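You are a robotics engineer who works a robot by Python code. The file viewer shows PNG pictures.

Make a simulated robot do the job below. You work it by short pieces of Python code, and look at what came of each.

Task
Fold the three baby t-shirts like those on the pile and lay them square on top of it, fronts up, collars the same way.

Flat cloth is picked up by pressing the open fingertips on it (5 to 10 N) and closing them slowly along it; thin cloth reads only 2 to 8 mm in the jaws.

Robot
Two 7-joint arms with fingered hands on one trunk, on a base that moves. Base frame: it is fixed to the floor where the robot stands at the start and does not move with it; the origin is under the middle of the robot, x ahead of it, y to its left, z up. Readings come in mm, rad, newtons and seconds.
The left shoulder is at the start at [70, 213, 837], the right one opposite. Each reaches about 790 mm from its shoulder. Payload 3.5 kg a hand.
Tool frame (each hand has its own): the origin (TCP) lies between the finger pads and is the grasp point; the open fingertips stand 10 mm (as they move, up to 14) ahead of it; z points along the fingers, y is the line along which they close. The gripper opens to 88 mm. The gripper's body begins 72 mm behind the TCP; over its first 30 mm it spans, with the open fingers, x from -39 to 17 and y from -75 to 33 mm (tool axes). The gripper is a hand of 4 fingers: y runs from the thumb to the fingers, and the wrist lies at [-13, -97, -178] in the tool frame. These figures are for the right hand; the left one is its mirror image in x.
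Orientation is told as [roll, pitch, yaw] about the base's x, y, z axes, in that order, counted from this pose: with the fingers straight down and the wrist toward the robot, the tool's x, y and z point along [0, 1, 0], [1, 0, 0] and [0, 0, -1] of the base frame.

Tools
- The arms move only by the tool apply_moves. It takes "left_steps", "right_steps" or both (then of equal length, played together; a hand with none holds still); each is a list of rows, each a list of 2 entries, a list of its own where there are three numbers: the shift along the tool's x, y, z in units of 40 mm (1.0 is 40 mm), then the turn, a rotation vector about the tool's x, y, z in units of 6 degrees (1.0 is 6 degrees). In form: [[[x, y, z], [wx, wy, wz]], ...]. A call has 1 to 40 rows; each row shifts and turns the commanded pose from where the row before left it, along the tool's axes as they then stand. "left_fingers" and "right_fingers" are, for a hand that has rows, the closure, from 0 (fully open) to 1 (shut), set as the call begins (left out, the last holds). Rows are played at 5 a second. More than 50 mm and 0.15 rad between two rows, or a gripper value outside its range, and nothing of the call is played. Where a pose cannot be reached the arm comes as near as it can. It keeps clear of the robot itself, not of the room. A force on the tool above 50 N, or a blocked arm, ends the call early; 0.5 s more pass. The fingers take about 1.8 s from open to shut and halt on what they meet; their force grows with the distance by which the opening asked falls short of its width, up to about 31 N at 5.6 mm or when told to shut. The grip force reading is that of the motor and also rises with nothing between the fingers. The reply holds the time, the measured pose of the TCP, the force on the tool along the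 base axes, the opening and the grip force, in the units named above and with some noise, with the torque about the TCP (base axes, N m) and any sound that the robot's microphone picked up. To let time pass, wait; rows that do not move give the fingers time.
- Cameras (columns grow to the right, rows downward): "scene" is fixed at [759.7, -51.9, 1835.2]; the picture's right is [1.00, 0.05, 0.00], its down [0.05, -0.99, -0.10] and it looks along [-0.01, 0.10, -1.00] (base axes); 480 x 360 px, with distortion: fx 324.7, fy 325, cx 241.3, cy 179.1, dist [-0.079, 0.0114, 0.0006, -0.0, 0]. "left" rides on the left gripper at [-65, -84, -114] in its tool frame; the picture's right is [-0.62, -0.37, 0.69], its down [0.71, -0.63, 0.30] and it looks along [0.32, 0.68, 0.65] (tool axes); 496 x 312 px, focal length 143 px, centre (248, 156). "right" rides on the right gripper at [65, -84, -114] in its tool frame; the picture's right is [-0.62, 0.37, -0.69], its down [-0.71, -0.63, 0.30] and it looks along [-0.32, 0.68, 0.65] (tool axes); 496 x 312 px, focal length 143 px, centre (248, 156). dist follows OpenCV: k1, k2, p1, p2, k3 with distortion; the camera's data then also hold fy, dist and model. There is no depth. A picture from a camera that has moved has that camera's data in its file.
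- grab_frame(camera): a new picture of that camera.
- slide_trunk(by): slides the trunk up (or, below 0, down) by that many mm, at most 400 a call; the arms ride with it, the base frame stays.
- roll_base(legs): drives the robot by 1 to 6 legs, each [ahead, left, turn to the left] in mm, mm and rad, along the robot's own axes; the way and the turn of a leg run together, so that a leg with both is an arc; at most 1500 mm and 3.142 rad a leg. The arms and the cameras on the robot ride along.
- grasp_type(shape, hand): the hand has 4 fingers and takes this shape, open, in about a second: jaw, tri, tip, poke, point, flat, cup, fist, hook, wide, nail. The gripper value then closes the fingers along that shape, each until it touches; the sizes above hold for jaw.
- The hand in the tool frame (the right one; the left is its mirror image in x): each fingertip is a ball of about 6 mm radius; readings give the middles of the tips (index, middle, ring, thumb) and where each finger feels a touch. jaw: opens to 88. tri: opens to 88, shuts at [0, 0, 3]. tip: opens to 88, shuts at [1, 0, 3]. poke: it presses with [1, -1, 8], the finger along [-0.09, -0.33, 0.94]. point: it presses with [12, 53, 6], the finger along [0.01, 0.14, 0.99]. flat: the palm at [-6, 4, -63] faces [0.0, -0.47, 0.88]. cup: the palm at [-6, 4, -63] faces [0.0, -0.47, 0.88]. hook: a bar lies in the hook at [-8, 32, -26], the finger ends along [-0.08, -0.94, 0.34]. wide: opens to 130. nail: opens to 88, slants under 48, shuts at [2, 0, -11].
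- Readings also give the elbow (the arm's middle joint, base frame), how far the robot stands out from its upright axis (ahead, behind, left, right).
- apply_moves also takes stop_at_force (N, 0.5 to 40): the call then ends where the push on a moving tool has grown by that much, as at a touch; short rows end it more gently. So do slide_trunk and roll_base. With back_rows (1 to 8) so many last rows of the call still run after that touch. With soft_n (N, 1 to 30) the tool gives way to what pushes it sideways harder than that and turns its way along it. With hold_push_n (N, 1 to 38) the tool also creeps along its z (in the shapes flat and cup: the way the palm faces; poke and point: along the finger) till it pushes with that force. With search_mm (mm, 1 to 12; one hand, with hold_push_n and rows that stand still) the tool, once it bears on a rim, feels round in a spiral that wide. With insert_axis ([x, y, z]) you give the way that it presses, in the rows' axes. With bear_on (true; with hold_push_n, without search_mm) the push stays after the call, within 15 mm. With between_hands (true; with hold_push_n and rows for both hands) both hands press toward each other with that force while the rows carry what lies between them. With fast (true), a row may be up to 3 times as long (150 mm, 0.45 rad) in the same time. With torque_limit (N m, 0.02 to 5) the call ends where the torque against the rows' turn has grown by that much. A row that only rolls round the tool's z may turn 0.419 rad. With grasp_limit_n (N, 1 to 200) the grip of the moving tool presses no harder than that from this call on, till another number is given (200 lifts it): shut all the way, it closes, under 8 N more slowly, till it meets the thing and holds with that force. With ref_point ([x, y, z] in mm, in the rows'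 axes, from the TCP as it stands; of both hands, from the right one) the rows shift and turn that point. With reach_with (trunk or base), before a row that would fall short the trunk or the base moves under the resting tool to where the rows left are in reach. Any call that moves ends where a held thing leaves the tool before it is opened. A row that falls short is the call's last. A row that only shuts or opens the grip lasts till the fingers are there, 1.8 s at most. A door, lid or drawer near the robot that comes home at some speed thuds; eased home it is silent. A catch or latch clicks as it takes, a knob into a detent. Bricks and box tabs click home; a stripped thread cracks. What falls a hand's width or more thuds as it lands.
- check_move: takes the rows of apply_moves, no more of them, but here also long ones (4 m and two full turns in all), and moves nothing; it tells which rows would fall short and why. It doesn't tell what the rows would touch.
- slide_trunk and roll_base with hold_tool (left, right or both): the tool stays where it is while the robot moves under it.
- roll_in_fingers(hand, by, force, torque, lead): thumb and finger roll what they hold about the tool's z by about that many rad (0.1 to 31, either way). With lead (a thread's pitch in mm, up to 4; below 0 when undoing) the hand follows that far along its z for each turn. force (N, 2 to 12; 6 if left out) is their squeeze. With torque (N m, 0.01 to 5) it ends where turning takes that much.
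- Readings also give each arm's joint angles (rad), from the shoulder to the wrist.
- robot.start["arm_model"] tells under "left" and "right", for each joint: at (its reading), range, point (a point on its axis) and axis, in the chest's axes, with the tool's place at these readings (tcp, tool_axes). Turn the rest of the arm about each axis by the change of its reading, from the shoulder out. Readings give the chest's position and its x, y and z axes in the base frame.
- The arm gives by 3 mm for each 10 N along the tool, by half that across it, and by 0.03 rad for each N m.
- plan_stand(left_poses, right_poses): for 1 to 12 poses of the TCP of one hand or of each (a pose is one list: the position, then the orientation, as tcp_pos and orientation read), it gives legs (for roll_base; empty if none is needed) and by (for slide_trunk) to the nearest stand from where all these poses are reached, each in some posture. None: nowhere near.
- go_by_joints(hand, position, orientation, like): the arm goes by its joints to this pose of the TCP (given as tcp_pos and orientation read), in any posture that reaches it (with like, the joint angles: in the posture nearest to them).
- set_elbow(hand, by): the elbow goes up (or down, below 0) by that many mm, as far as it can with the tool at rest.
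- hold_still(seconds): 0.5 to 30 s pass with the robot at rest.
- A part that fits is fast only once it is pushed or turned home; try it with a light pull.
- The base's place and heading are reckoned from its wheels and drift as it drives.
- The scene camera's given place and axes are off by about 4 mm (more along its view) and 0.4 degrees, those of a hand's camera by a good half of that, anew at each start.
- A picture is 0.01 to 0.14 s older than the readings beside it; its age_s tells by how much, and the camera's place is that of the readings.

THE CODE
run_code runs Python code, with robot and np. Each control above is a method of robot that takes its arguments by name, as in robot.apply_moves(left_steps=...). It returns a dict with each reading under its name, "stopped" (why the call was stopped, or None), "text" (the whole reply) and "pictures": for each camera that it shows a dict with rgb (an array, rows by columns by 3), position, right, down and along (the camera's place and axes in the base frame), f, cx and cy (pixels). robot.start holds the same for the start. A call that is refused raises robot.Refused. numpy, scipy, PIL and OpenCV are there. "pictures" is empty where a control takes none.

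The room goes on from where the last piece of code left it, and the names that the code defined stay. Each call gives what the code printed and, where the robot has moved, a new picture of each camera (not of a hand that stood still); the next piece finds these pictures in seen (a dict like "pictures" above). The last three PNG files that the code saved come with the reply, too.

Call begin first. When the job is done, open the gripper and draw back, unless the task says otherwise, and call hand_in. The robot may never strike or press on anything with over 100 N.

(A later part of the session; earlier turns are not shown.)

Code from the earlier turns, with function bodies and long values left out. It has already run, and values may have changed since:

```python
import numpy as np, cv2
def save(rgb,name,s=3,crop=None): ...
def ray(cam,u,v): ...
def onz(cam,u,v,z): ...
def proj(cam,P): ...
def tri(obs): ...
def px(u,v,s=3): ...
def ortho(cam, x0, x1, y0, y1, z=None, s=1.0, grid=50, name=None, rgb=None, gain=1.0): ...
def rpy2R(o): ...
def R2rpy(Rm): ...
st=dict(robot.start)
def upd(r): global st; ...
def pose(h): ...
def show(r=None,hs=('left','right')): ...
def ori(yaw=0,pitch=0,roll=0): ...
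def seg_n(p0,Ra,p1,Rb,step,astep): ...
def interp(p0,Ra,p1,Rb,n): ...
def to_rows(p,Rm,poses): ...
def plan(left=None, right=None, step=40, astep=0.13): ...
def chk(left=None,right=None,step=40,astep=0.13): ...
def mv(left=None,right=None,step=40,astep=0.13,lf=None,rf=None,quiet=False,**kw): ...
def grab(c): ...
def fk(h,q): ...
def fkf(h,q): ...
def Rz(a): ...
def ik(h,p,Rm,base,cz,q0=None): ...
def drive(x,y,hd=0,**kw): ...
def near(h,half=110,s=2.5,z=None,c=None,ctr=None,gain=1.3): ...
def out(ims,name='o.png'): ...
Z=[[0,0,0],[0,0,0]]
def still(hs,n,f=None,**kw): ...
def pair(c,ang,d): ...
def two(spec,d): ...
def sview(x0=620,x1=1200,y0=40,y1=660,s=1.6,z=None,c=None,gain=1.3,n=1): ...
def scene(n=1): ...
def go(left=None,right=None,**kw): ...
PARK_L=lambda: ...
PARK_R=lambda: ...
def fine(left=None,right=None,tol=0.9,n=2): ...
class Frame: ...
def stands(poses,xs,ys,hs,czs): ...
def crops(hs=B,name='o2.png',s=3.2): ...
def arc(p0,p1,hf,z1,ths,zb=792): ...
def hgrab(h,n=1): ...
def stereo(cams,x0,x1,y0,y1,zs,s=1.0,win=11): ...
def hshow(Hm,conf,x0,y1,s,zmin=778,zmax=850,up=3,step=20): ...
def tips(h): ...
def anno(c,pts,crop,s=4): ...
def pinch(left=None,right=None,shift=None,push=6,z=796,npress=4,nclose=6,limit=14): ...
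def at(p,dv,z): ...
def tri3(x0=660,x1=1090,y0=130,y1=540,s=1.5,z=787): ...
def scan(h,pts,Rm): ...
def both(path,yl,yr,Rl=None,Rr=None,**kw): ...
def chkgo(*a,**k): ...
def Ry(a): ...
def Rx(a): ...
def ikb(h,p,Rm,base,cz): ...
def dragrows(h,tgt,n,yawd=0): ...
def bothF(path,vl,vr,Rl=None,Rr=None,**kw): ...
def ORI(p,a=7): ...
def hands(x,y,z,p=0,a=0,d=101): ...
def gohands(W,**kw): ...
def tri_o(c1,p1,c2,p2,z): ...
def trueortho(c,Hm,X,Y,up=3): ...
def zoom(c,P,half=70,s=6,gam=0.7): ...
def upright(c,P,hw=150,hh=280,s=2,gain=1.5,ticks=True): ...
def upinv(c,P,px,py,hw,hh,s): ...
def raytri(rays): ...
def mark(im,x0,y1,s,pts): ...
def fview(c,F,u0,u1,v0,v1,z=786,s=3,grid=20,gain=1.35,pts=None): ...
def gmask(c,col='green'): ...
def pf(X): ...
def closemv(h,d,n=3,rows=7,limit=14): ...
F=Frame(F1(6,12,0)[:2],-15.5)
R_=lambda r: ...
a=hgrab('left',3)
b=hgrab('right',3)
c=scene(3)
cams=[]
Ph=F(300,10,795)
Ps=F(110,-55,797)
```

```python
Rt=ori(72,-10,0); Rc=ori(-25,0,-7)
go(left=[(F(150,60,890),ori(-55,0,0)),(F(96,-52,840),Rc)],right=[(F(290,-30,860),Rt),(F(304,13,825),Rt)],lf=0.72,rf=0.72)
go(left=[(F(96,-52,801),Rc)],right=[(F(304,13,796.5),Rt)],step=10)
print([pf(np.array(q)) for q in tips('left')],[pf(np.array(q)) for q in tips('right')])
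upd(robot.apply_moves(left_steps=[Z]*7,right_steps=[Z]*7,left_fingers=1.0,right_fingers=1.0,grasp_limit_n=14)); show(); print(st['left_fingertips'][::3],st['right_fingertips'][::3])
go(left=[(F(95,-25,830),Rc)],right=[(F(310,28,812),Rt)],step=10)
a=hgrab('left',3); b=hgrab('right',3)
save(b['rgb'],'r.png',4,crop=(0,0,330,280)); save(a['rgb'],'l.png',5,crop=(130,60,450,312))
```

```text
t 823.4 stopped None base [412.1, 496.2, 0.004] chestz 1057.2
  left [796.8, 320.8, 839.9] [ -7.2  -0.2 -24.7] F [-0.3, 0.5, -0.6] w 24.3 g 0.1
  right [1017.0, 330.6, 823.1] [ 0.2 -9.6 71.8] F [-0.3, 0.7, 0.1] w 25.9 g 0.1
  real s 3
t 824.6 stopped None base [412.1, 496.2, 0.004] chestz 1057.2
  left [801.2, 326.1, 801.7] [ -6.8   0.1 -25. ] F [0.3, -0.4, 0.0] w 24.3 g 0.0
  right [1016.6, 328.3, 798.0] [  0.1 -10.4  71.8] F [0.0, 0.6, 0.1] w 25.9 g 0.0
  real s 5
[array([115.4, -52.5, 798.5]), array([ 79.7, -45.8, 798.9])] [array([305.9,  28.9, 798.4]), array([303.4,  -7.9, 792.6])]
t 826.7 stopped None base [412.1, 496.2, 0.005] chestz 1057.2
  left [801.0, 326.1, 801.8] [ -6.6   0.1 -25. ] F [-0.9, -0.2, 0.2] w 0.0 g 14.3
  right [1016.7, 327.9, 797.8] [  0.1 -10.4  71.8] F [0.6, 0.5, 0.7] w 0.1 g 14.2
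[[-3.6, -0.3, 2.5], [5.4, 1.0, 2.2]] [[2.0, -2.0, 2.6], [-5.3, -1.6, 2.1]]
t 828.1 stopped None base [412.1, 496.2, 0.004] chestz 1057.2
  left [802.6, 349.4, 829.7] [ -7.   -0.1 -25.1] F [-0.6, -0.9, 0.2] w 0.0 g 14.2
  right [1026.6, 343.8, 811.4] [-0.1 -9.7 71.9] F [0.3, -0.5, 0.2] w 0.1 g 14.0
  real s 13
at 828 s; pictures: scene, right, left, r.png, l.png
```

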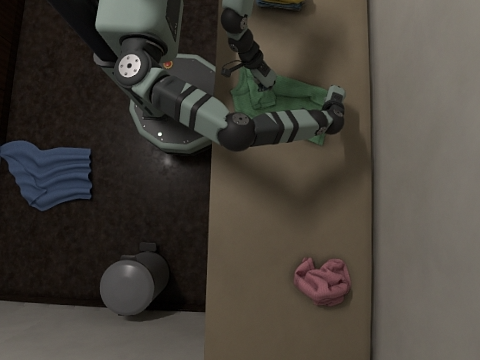

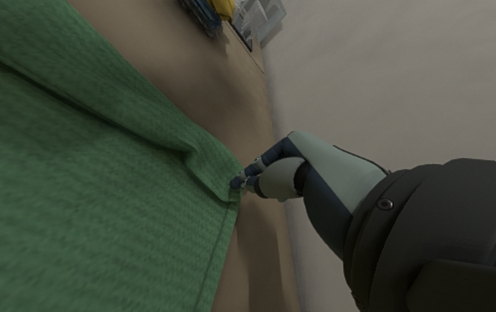

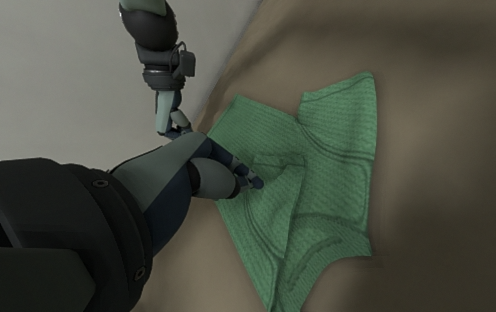

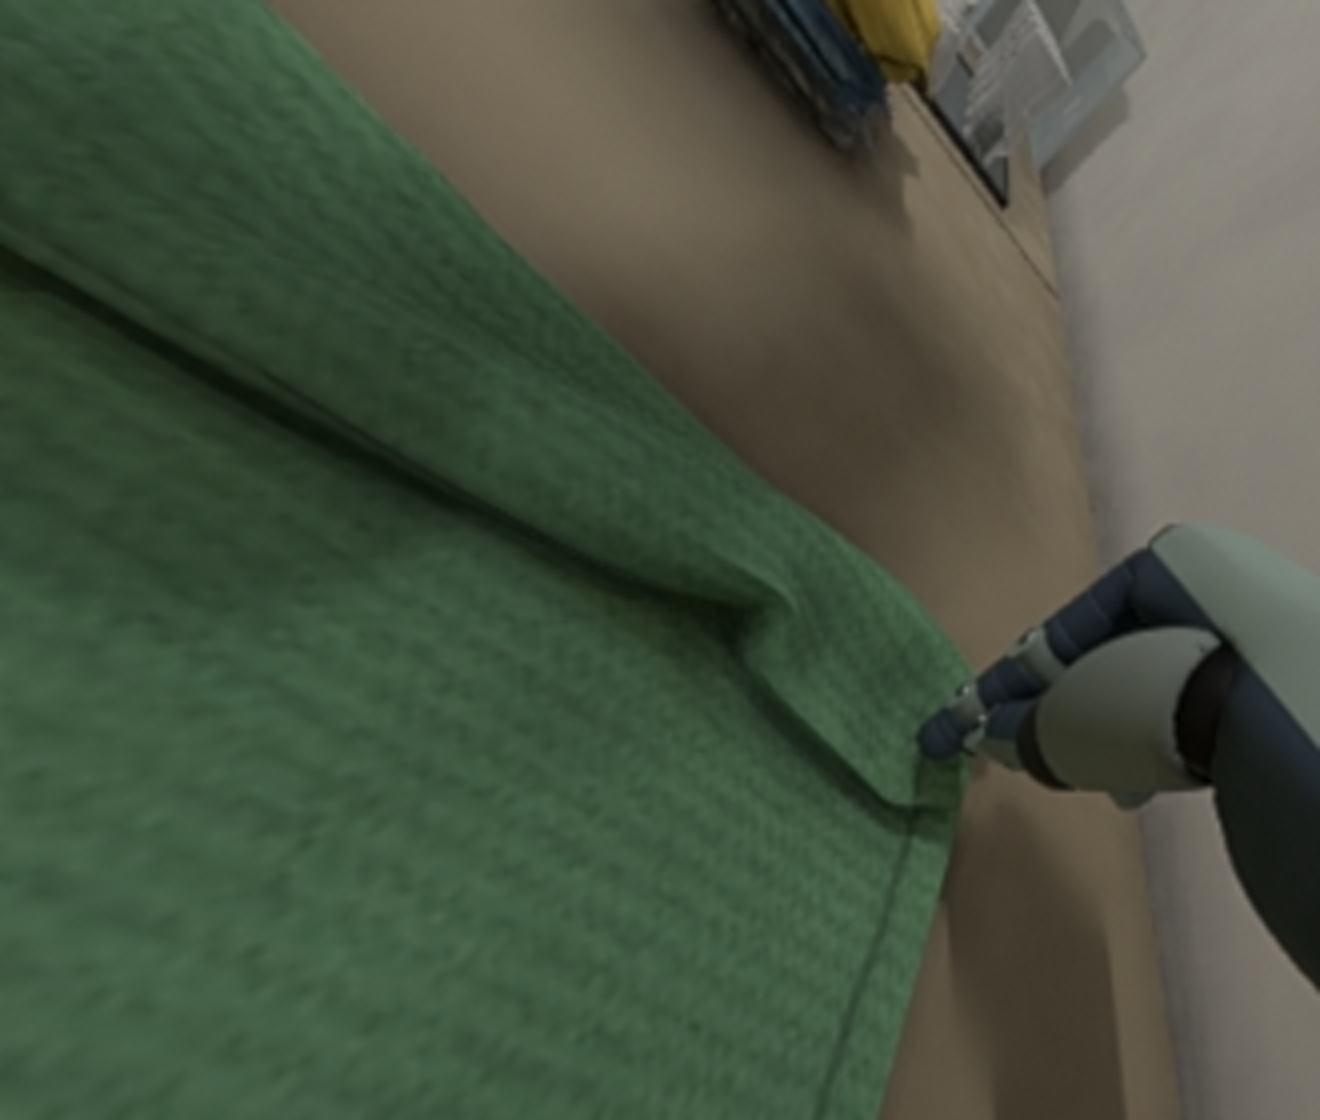

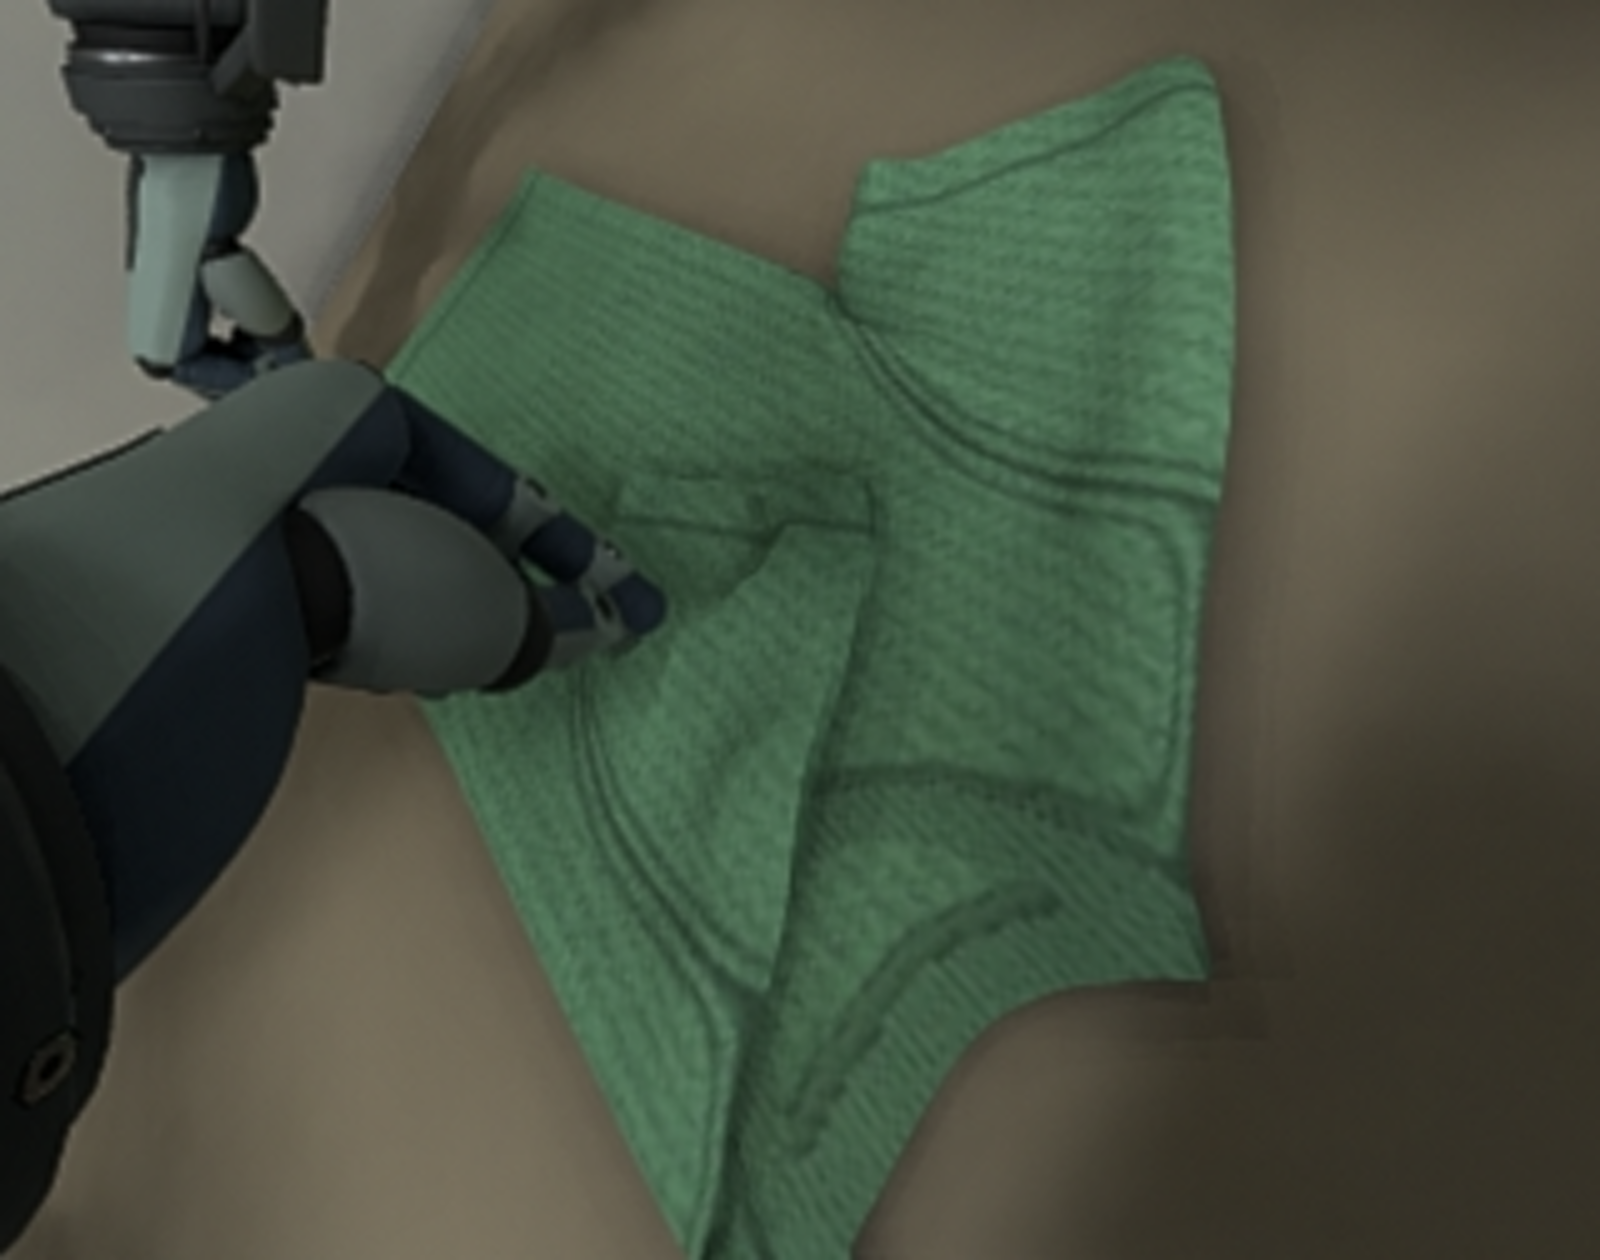

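```python
still(('left','right'),6,f=0.74)
Rt=ori(72,0,0); Rc=ori(-25,0,-5)
go(left=[(F(98,-48,820),Rc)],right=[(F(304,27,818),Rt)],step=15)
pinch(left=(F(98,-48,0)[:2],Rc),right=(F(304,27,0)[:2],Rt),push=3,z=795,npress=4,nclose=7,limit=14)
go(left=[(F(97,-22,825),Rc)],right=[(F(310,38,812),Rt)],step=10)
a=hgrab('left',3); b=hgrab('right',3)
save(b['rgb'],'r.png',4,crop=(0,0,330,280)); save(a['rgb'],'l.png',5,crop=(130,60,450,312))
```

```text
t 834.2 stopped None base [412.1, 496.2, 0.004] chestz 1057.2
  left [802.6, 326.6, 820.1] [ -5.3   0.2 -25. ] F [-0.5, -0.2, -0.4] w 24.7 g 0.0
  right [1018.5, 346.9, 817.6] [ 0.2  0.1 71.8] F [0.4, 0.1, 0.4] w 22.4 g 0.0
  real s 7
t 837.4 stopped None base [412.1, 496.2, 0.004] chestz 1057.2
  left [801.6, 326.6, 793.4] [ -5.1  -0.3 -25.1] F [1.3, 0.0, 3.8] w 24.4 g 0.1
  right [1021.2, 343.5, 793.1] [ 0.3  0.2 72. ] F [0.0, 0.4, 2.2] w 22.5 g 0.1
t 839.3 stopped None base [412.1, 496.2, 0.004] chestz 1057.5
  left [801.0, 327.2, 794.4] [ -5.2  -0.2 -25.2] F [-1.0, -1.6, 3.1] w 0.0 g 13.4
  right [1021.1, 343.0, 793.0] [ 0.3  0.2 72. ] F [0.7, 0.8, 3.2] w 0.1 g 13.8
[[[-1.9, 4.4, 4.3], [0.9, -6.1, 4.0]], [[1.3, 6.3, 3.4], [0.0, -5.6, 3.1]]]
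t 840.8 stopped None base [412.1, 496.2, 0.004] chestz 1056.1
  left [806.7, 350.0, 823.6] [ -5.3   0.3 -25.2] F [-0.4, 0.7, 0.0] w 0.0 g 13.5
  right [1028.9, 353.1, 811.7] [-0.1 -0.1 72. ] F [-0.7, 0.0, 0.1] w 0.1 g 14.0
  real s 21
at 841 s; pictures: scene, right, left, r.png, l.png
```

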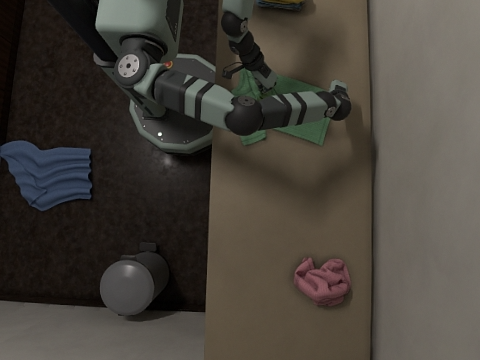

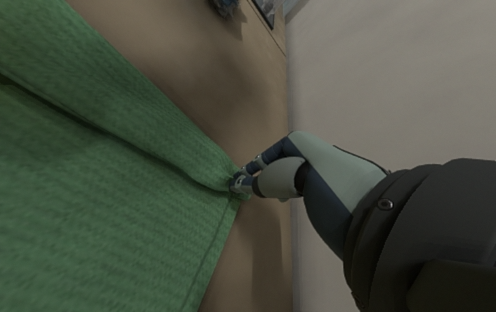

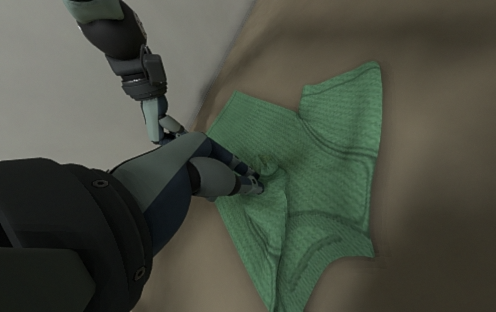

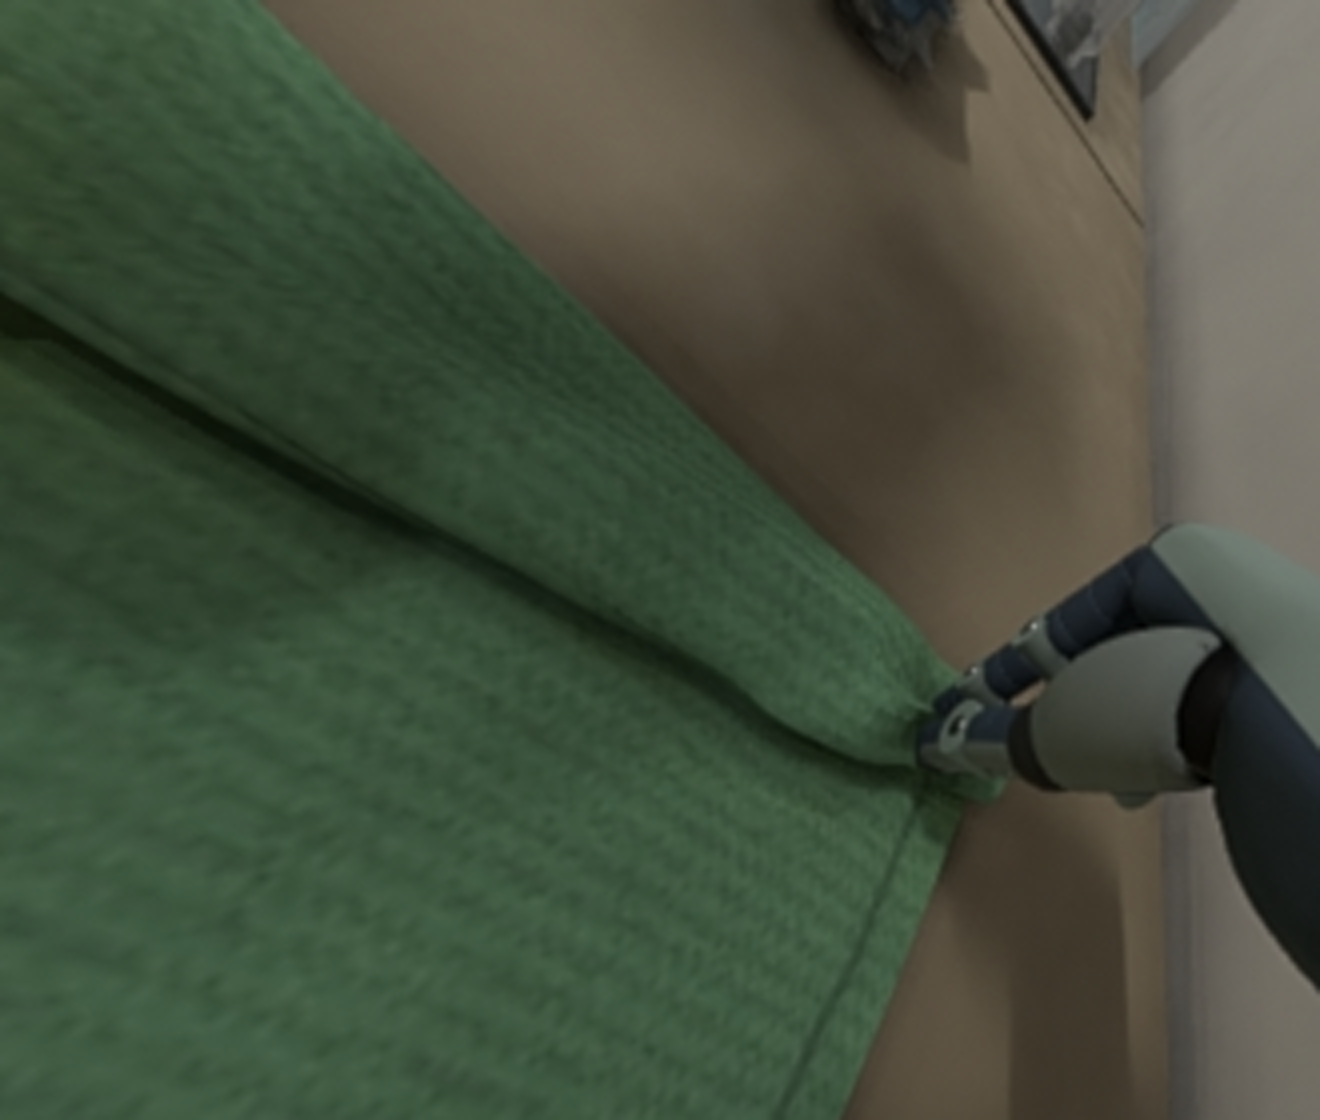

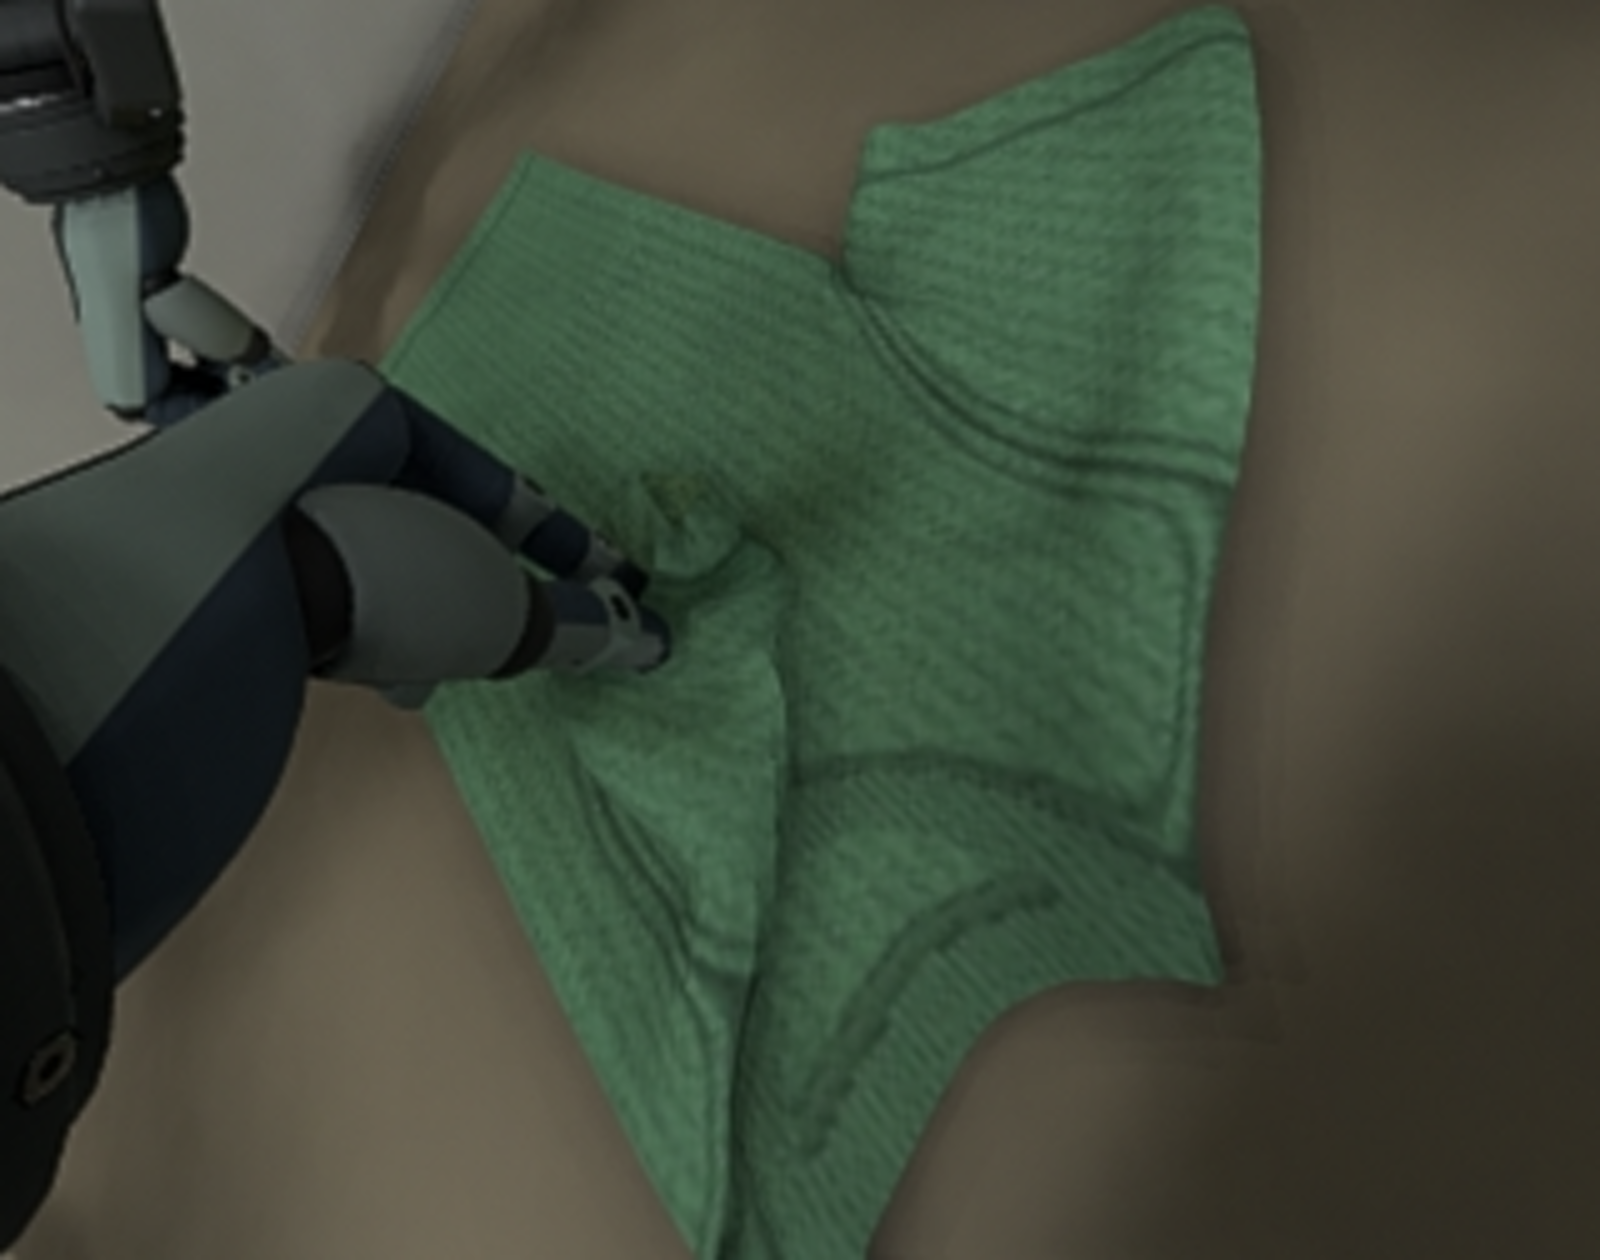

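```python
go(left=[(F(96,15,855),Rc),(F(96,50,878),Rc),(F(96,72,888),Rc)],right=[(F(316,50,816),Rt),(F(321,62,820),Rt),(F(324,72,820),Rt)],step=12)
go(left=[(F(96,55,875),Rc),(F(96,20,840),Rc),(F(96,-10,810),Rc),(F(96,-21,800),Rc)],right=[(F(324,66,816),Rt),(F(324,57,807),Rt),(F(324,50,800),Rt),(F(324,47,797),Rt)],step=12)
a=hgrab('left',3); b=hgrab('right',3); c=scene(2)
out([fview(a,F,-10,360,-140,120,s=2.6,z=790),fview(b,F,-10,360,-140,120,s=2.6,z=790)]); save(b['rgb'],'r.png',4,crop=(0,0,330,280)); save(a['rgb'],'l.png',5,crop=(130,60,450,312))
```

```text
t 847.2 stopped None base [412.1, 496.2, 0.004] chestz 1056.5
  left [830.9, 442.8, 888.3] [ -5.   -0.1 -24.5] F [-0.7, 0.0, -0.2] w 0.0 g 14.0
  right [1051.4, 382.2, 819.1] [-0.2 -0.1 72. ] F [-0.5, 0.0, -0.3] w 0.1 g 13.8
  real s 61
t 850.4 stopped None base [412.1, 496.2, 0.005] chestz 1055.6
  left [809.1, 354.6, 797.6] [ -4.6   0.2 -25.2] F [0.1, 0.2, -0.3] w 0.0 g 13.5
  right [1045.4, 357.0, 797.8] [-0.2 -0.1 72. ] F [0.3, 0.7, 0.1] w 0.1 g 14.0
  real s 63
at 850 s; pictures: scene, right, left, o.png, r.png, l.png
```

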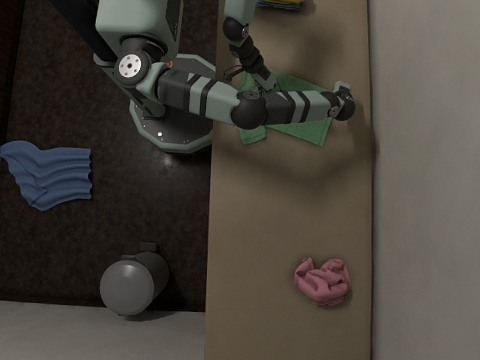

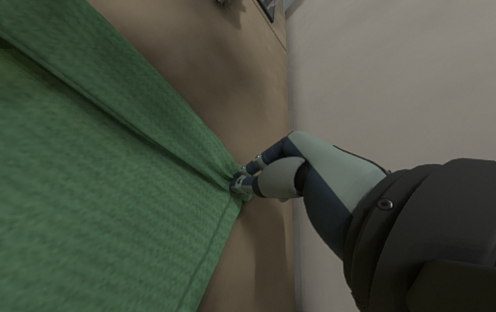

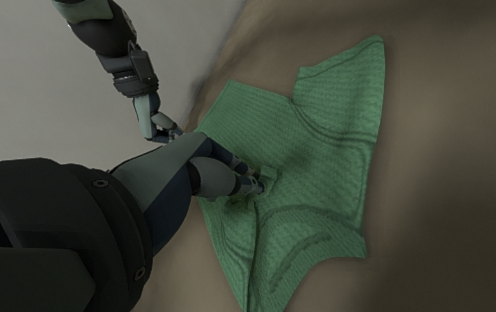

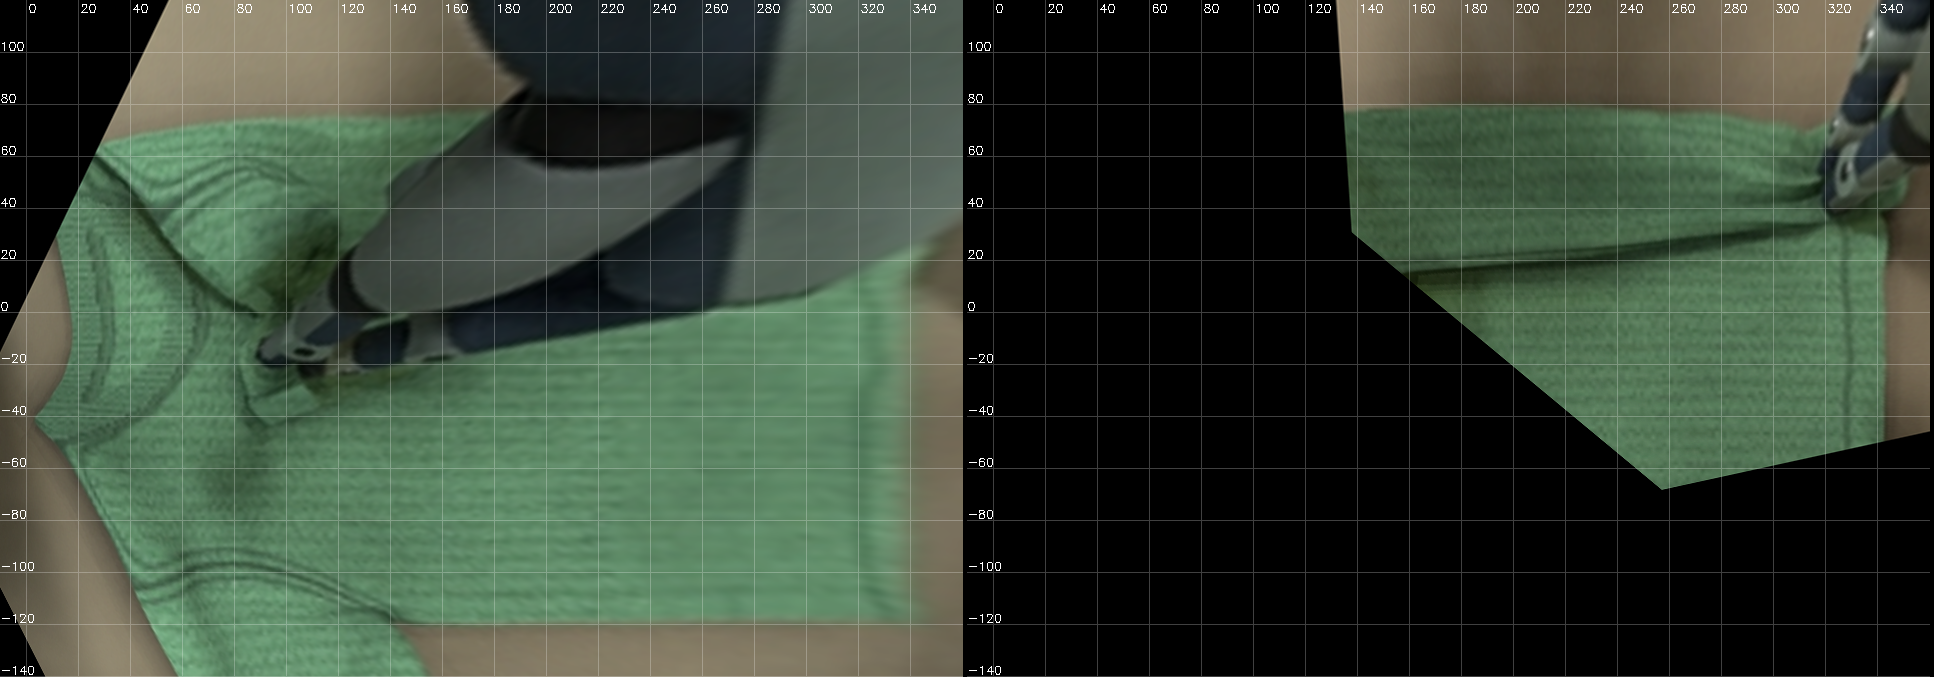

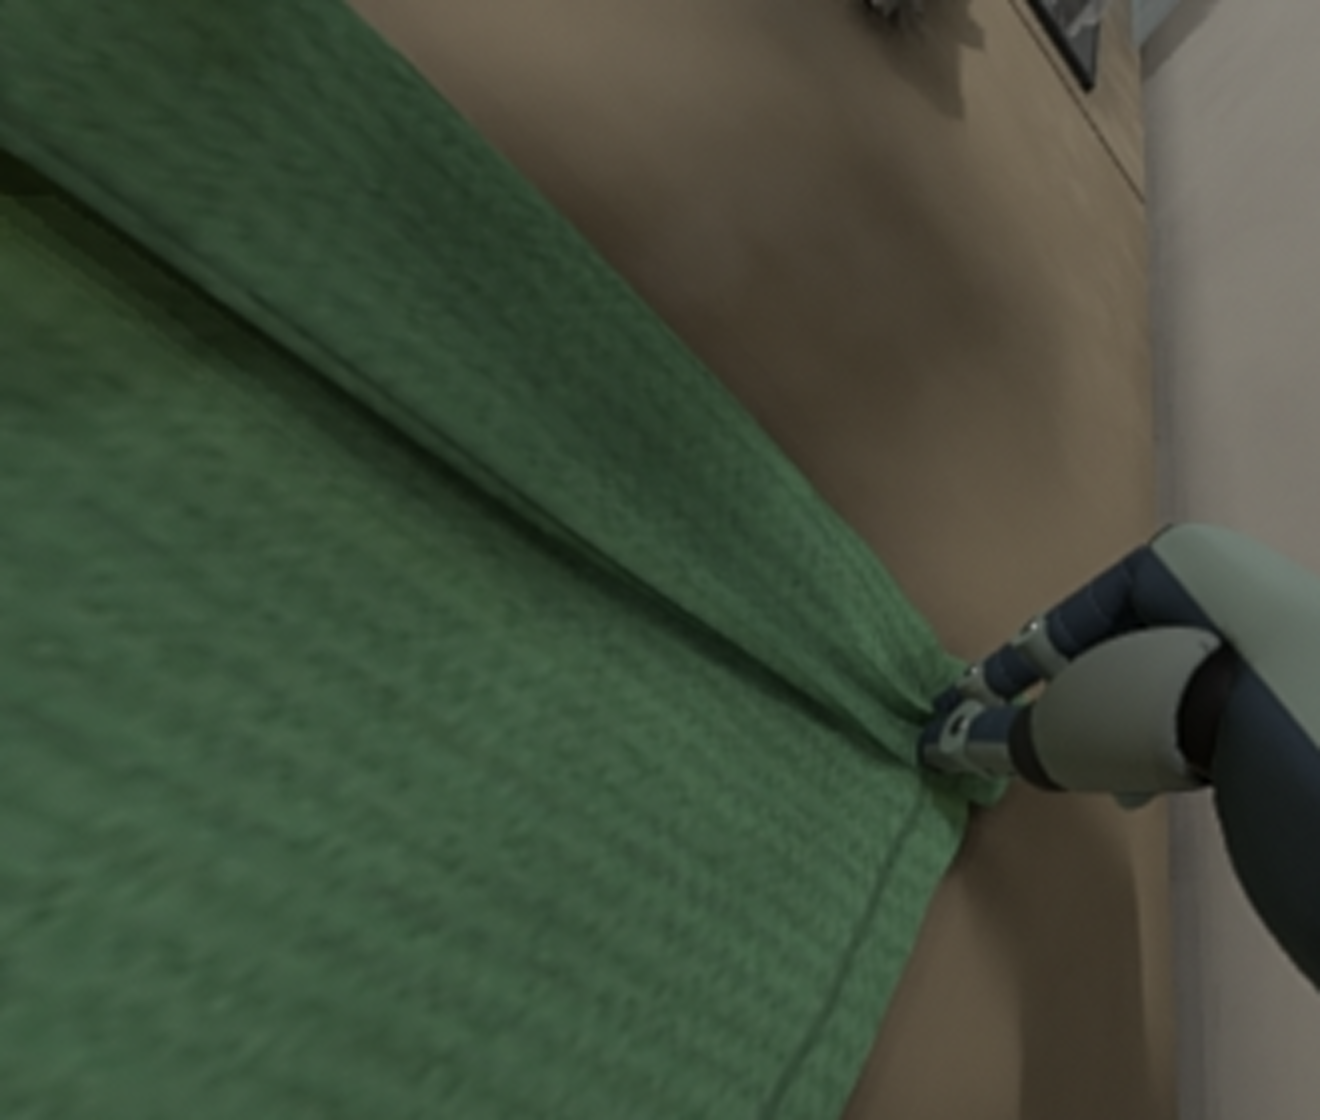

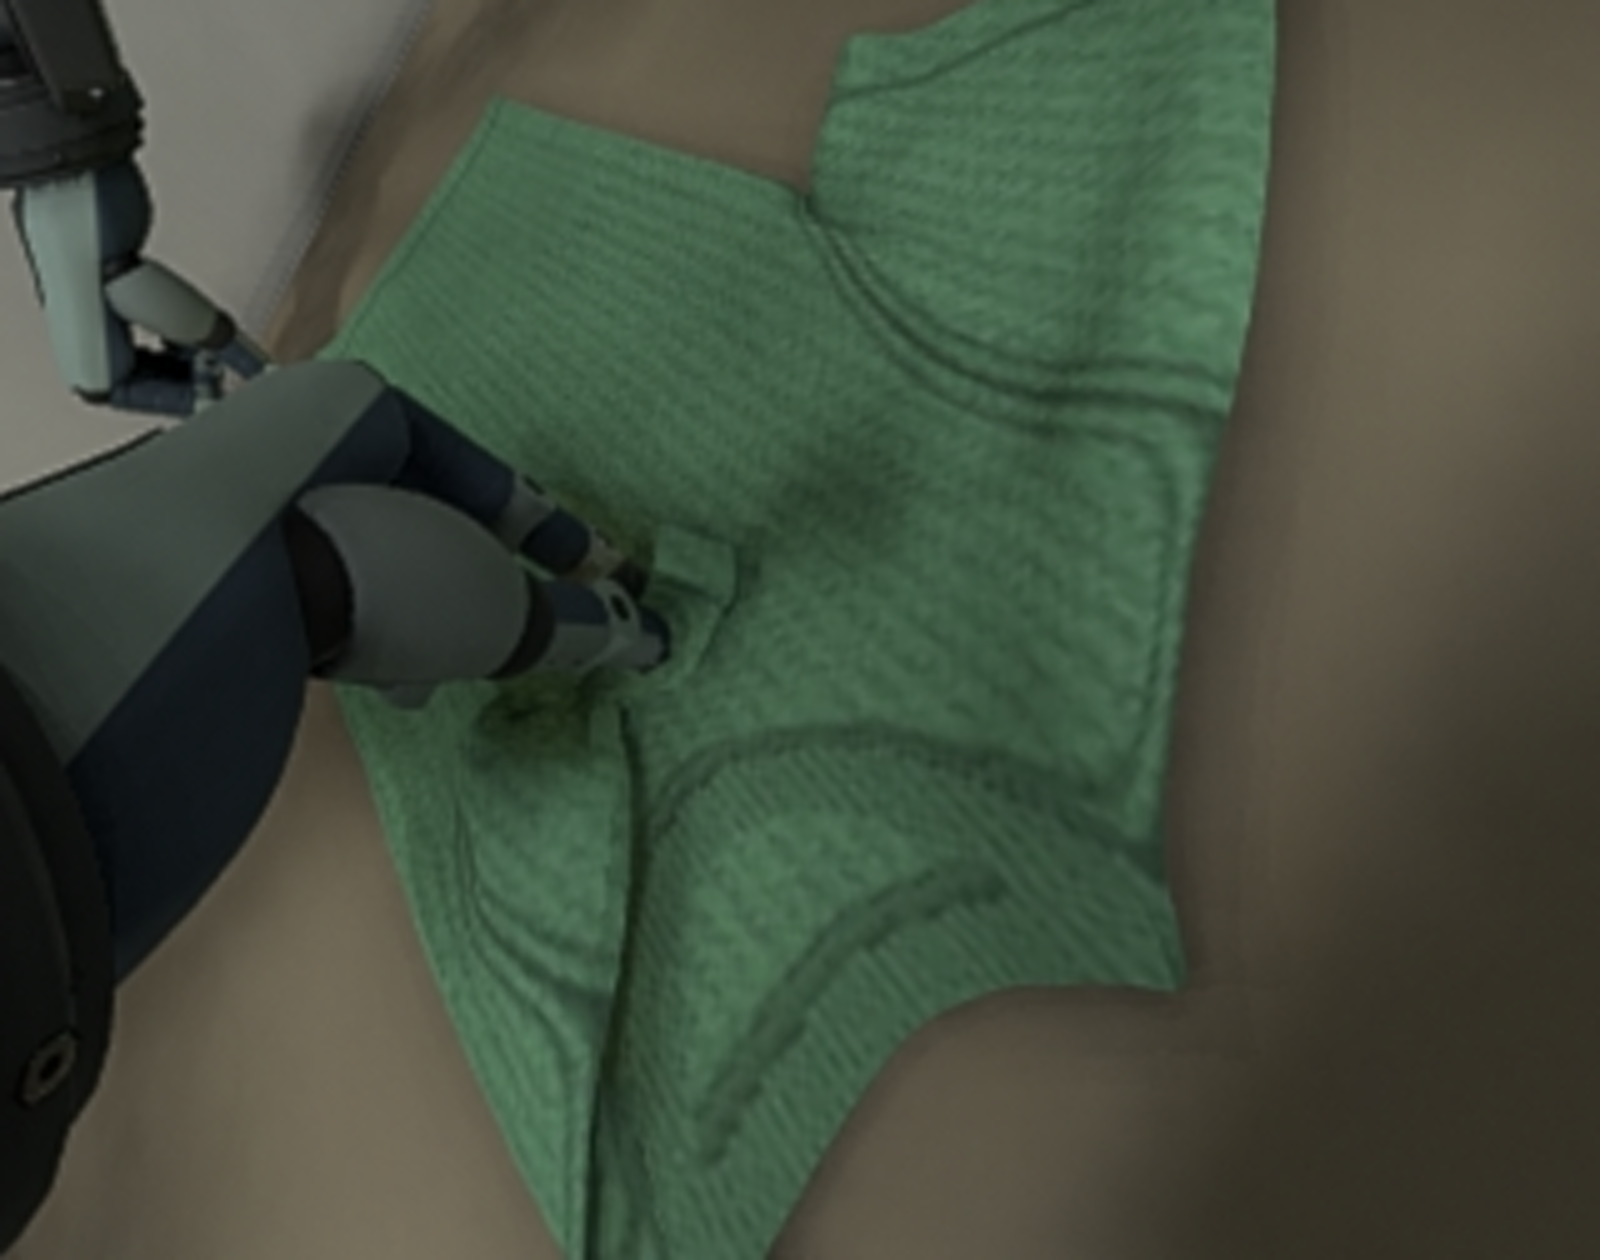

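```python
go(left=[(F(91,-29,800),Rc)],right=[(F(320,45,797),Rt)],step=6,quiet=True)
still(('left','right'),6,f=0.72)
go(left=[(F(91,-29,812),Rc),(F(91,-29,840),Rc)],right=[(F(320,45,808),Rt),(F(320,45,840),Rt)],step=12,quiet=True)
go(left=[(F(130,40,890),ori(-50,0,0)),(F(260,170,900),ori(-90,0,5))],right=[(F(280,-100,900),ori(60,0,0)),(F(200,-260,930),ori(40,0,0))],quiet=True)
a=hgrab('left',3); b=hgrab('right',3); c=scene(3)
out([fview(c,F,-20,370,-230,120,s=2.5,z=788),fview(b,F,-20,370,-230,120,s=2.5,z=788)]); save(a['rgb'],'l.png',5,crop=(180,0,496,220))
```

```text
at 858 s; pictures: scene, right, left, o.png, l.png
```

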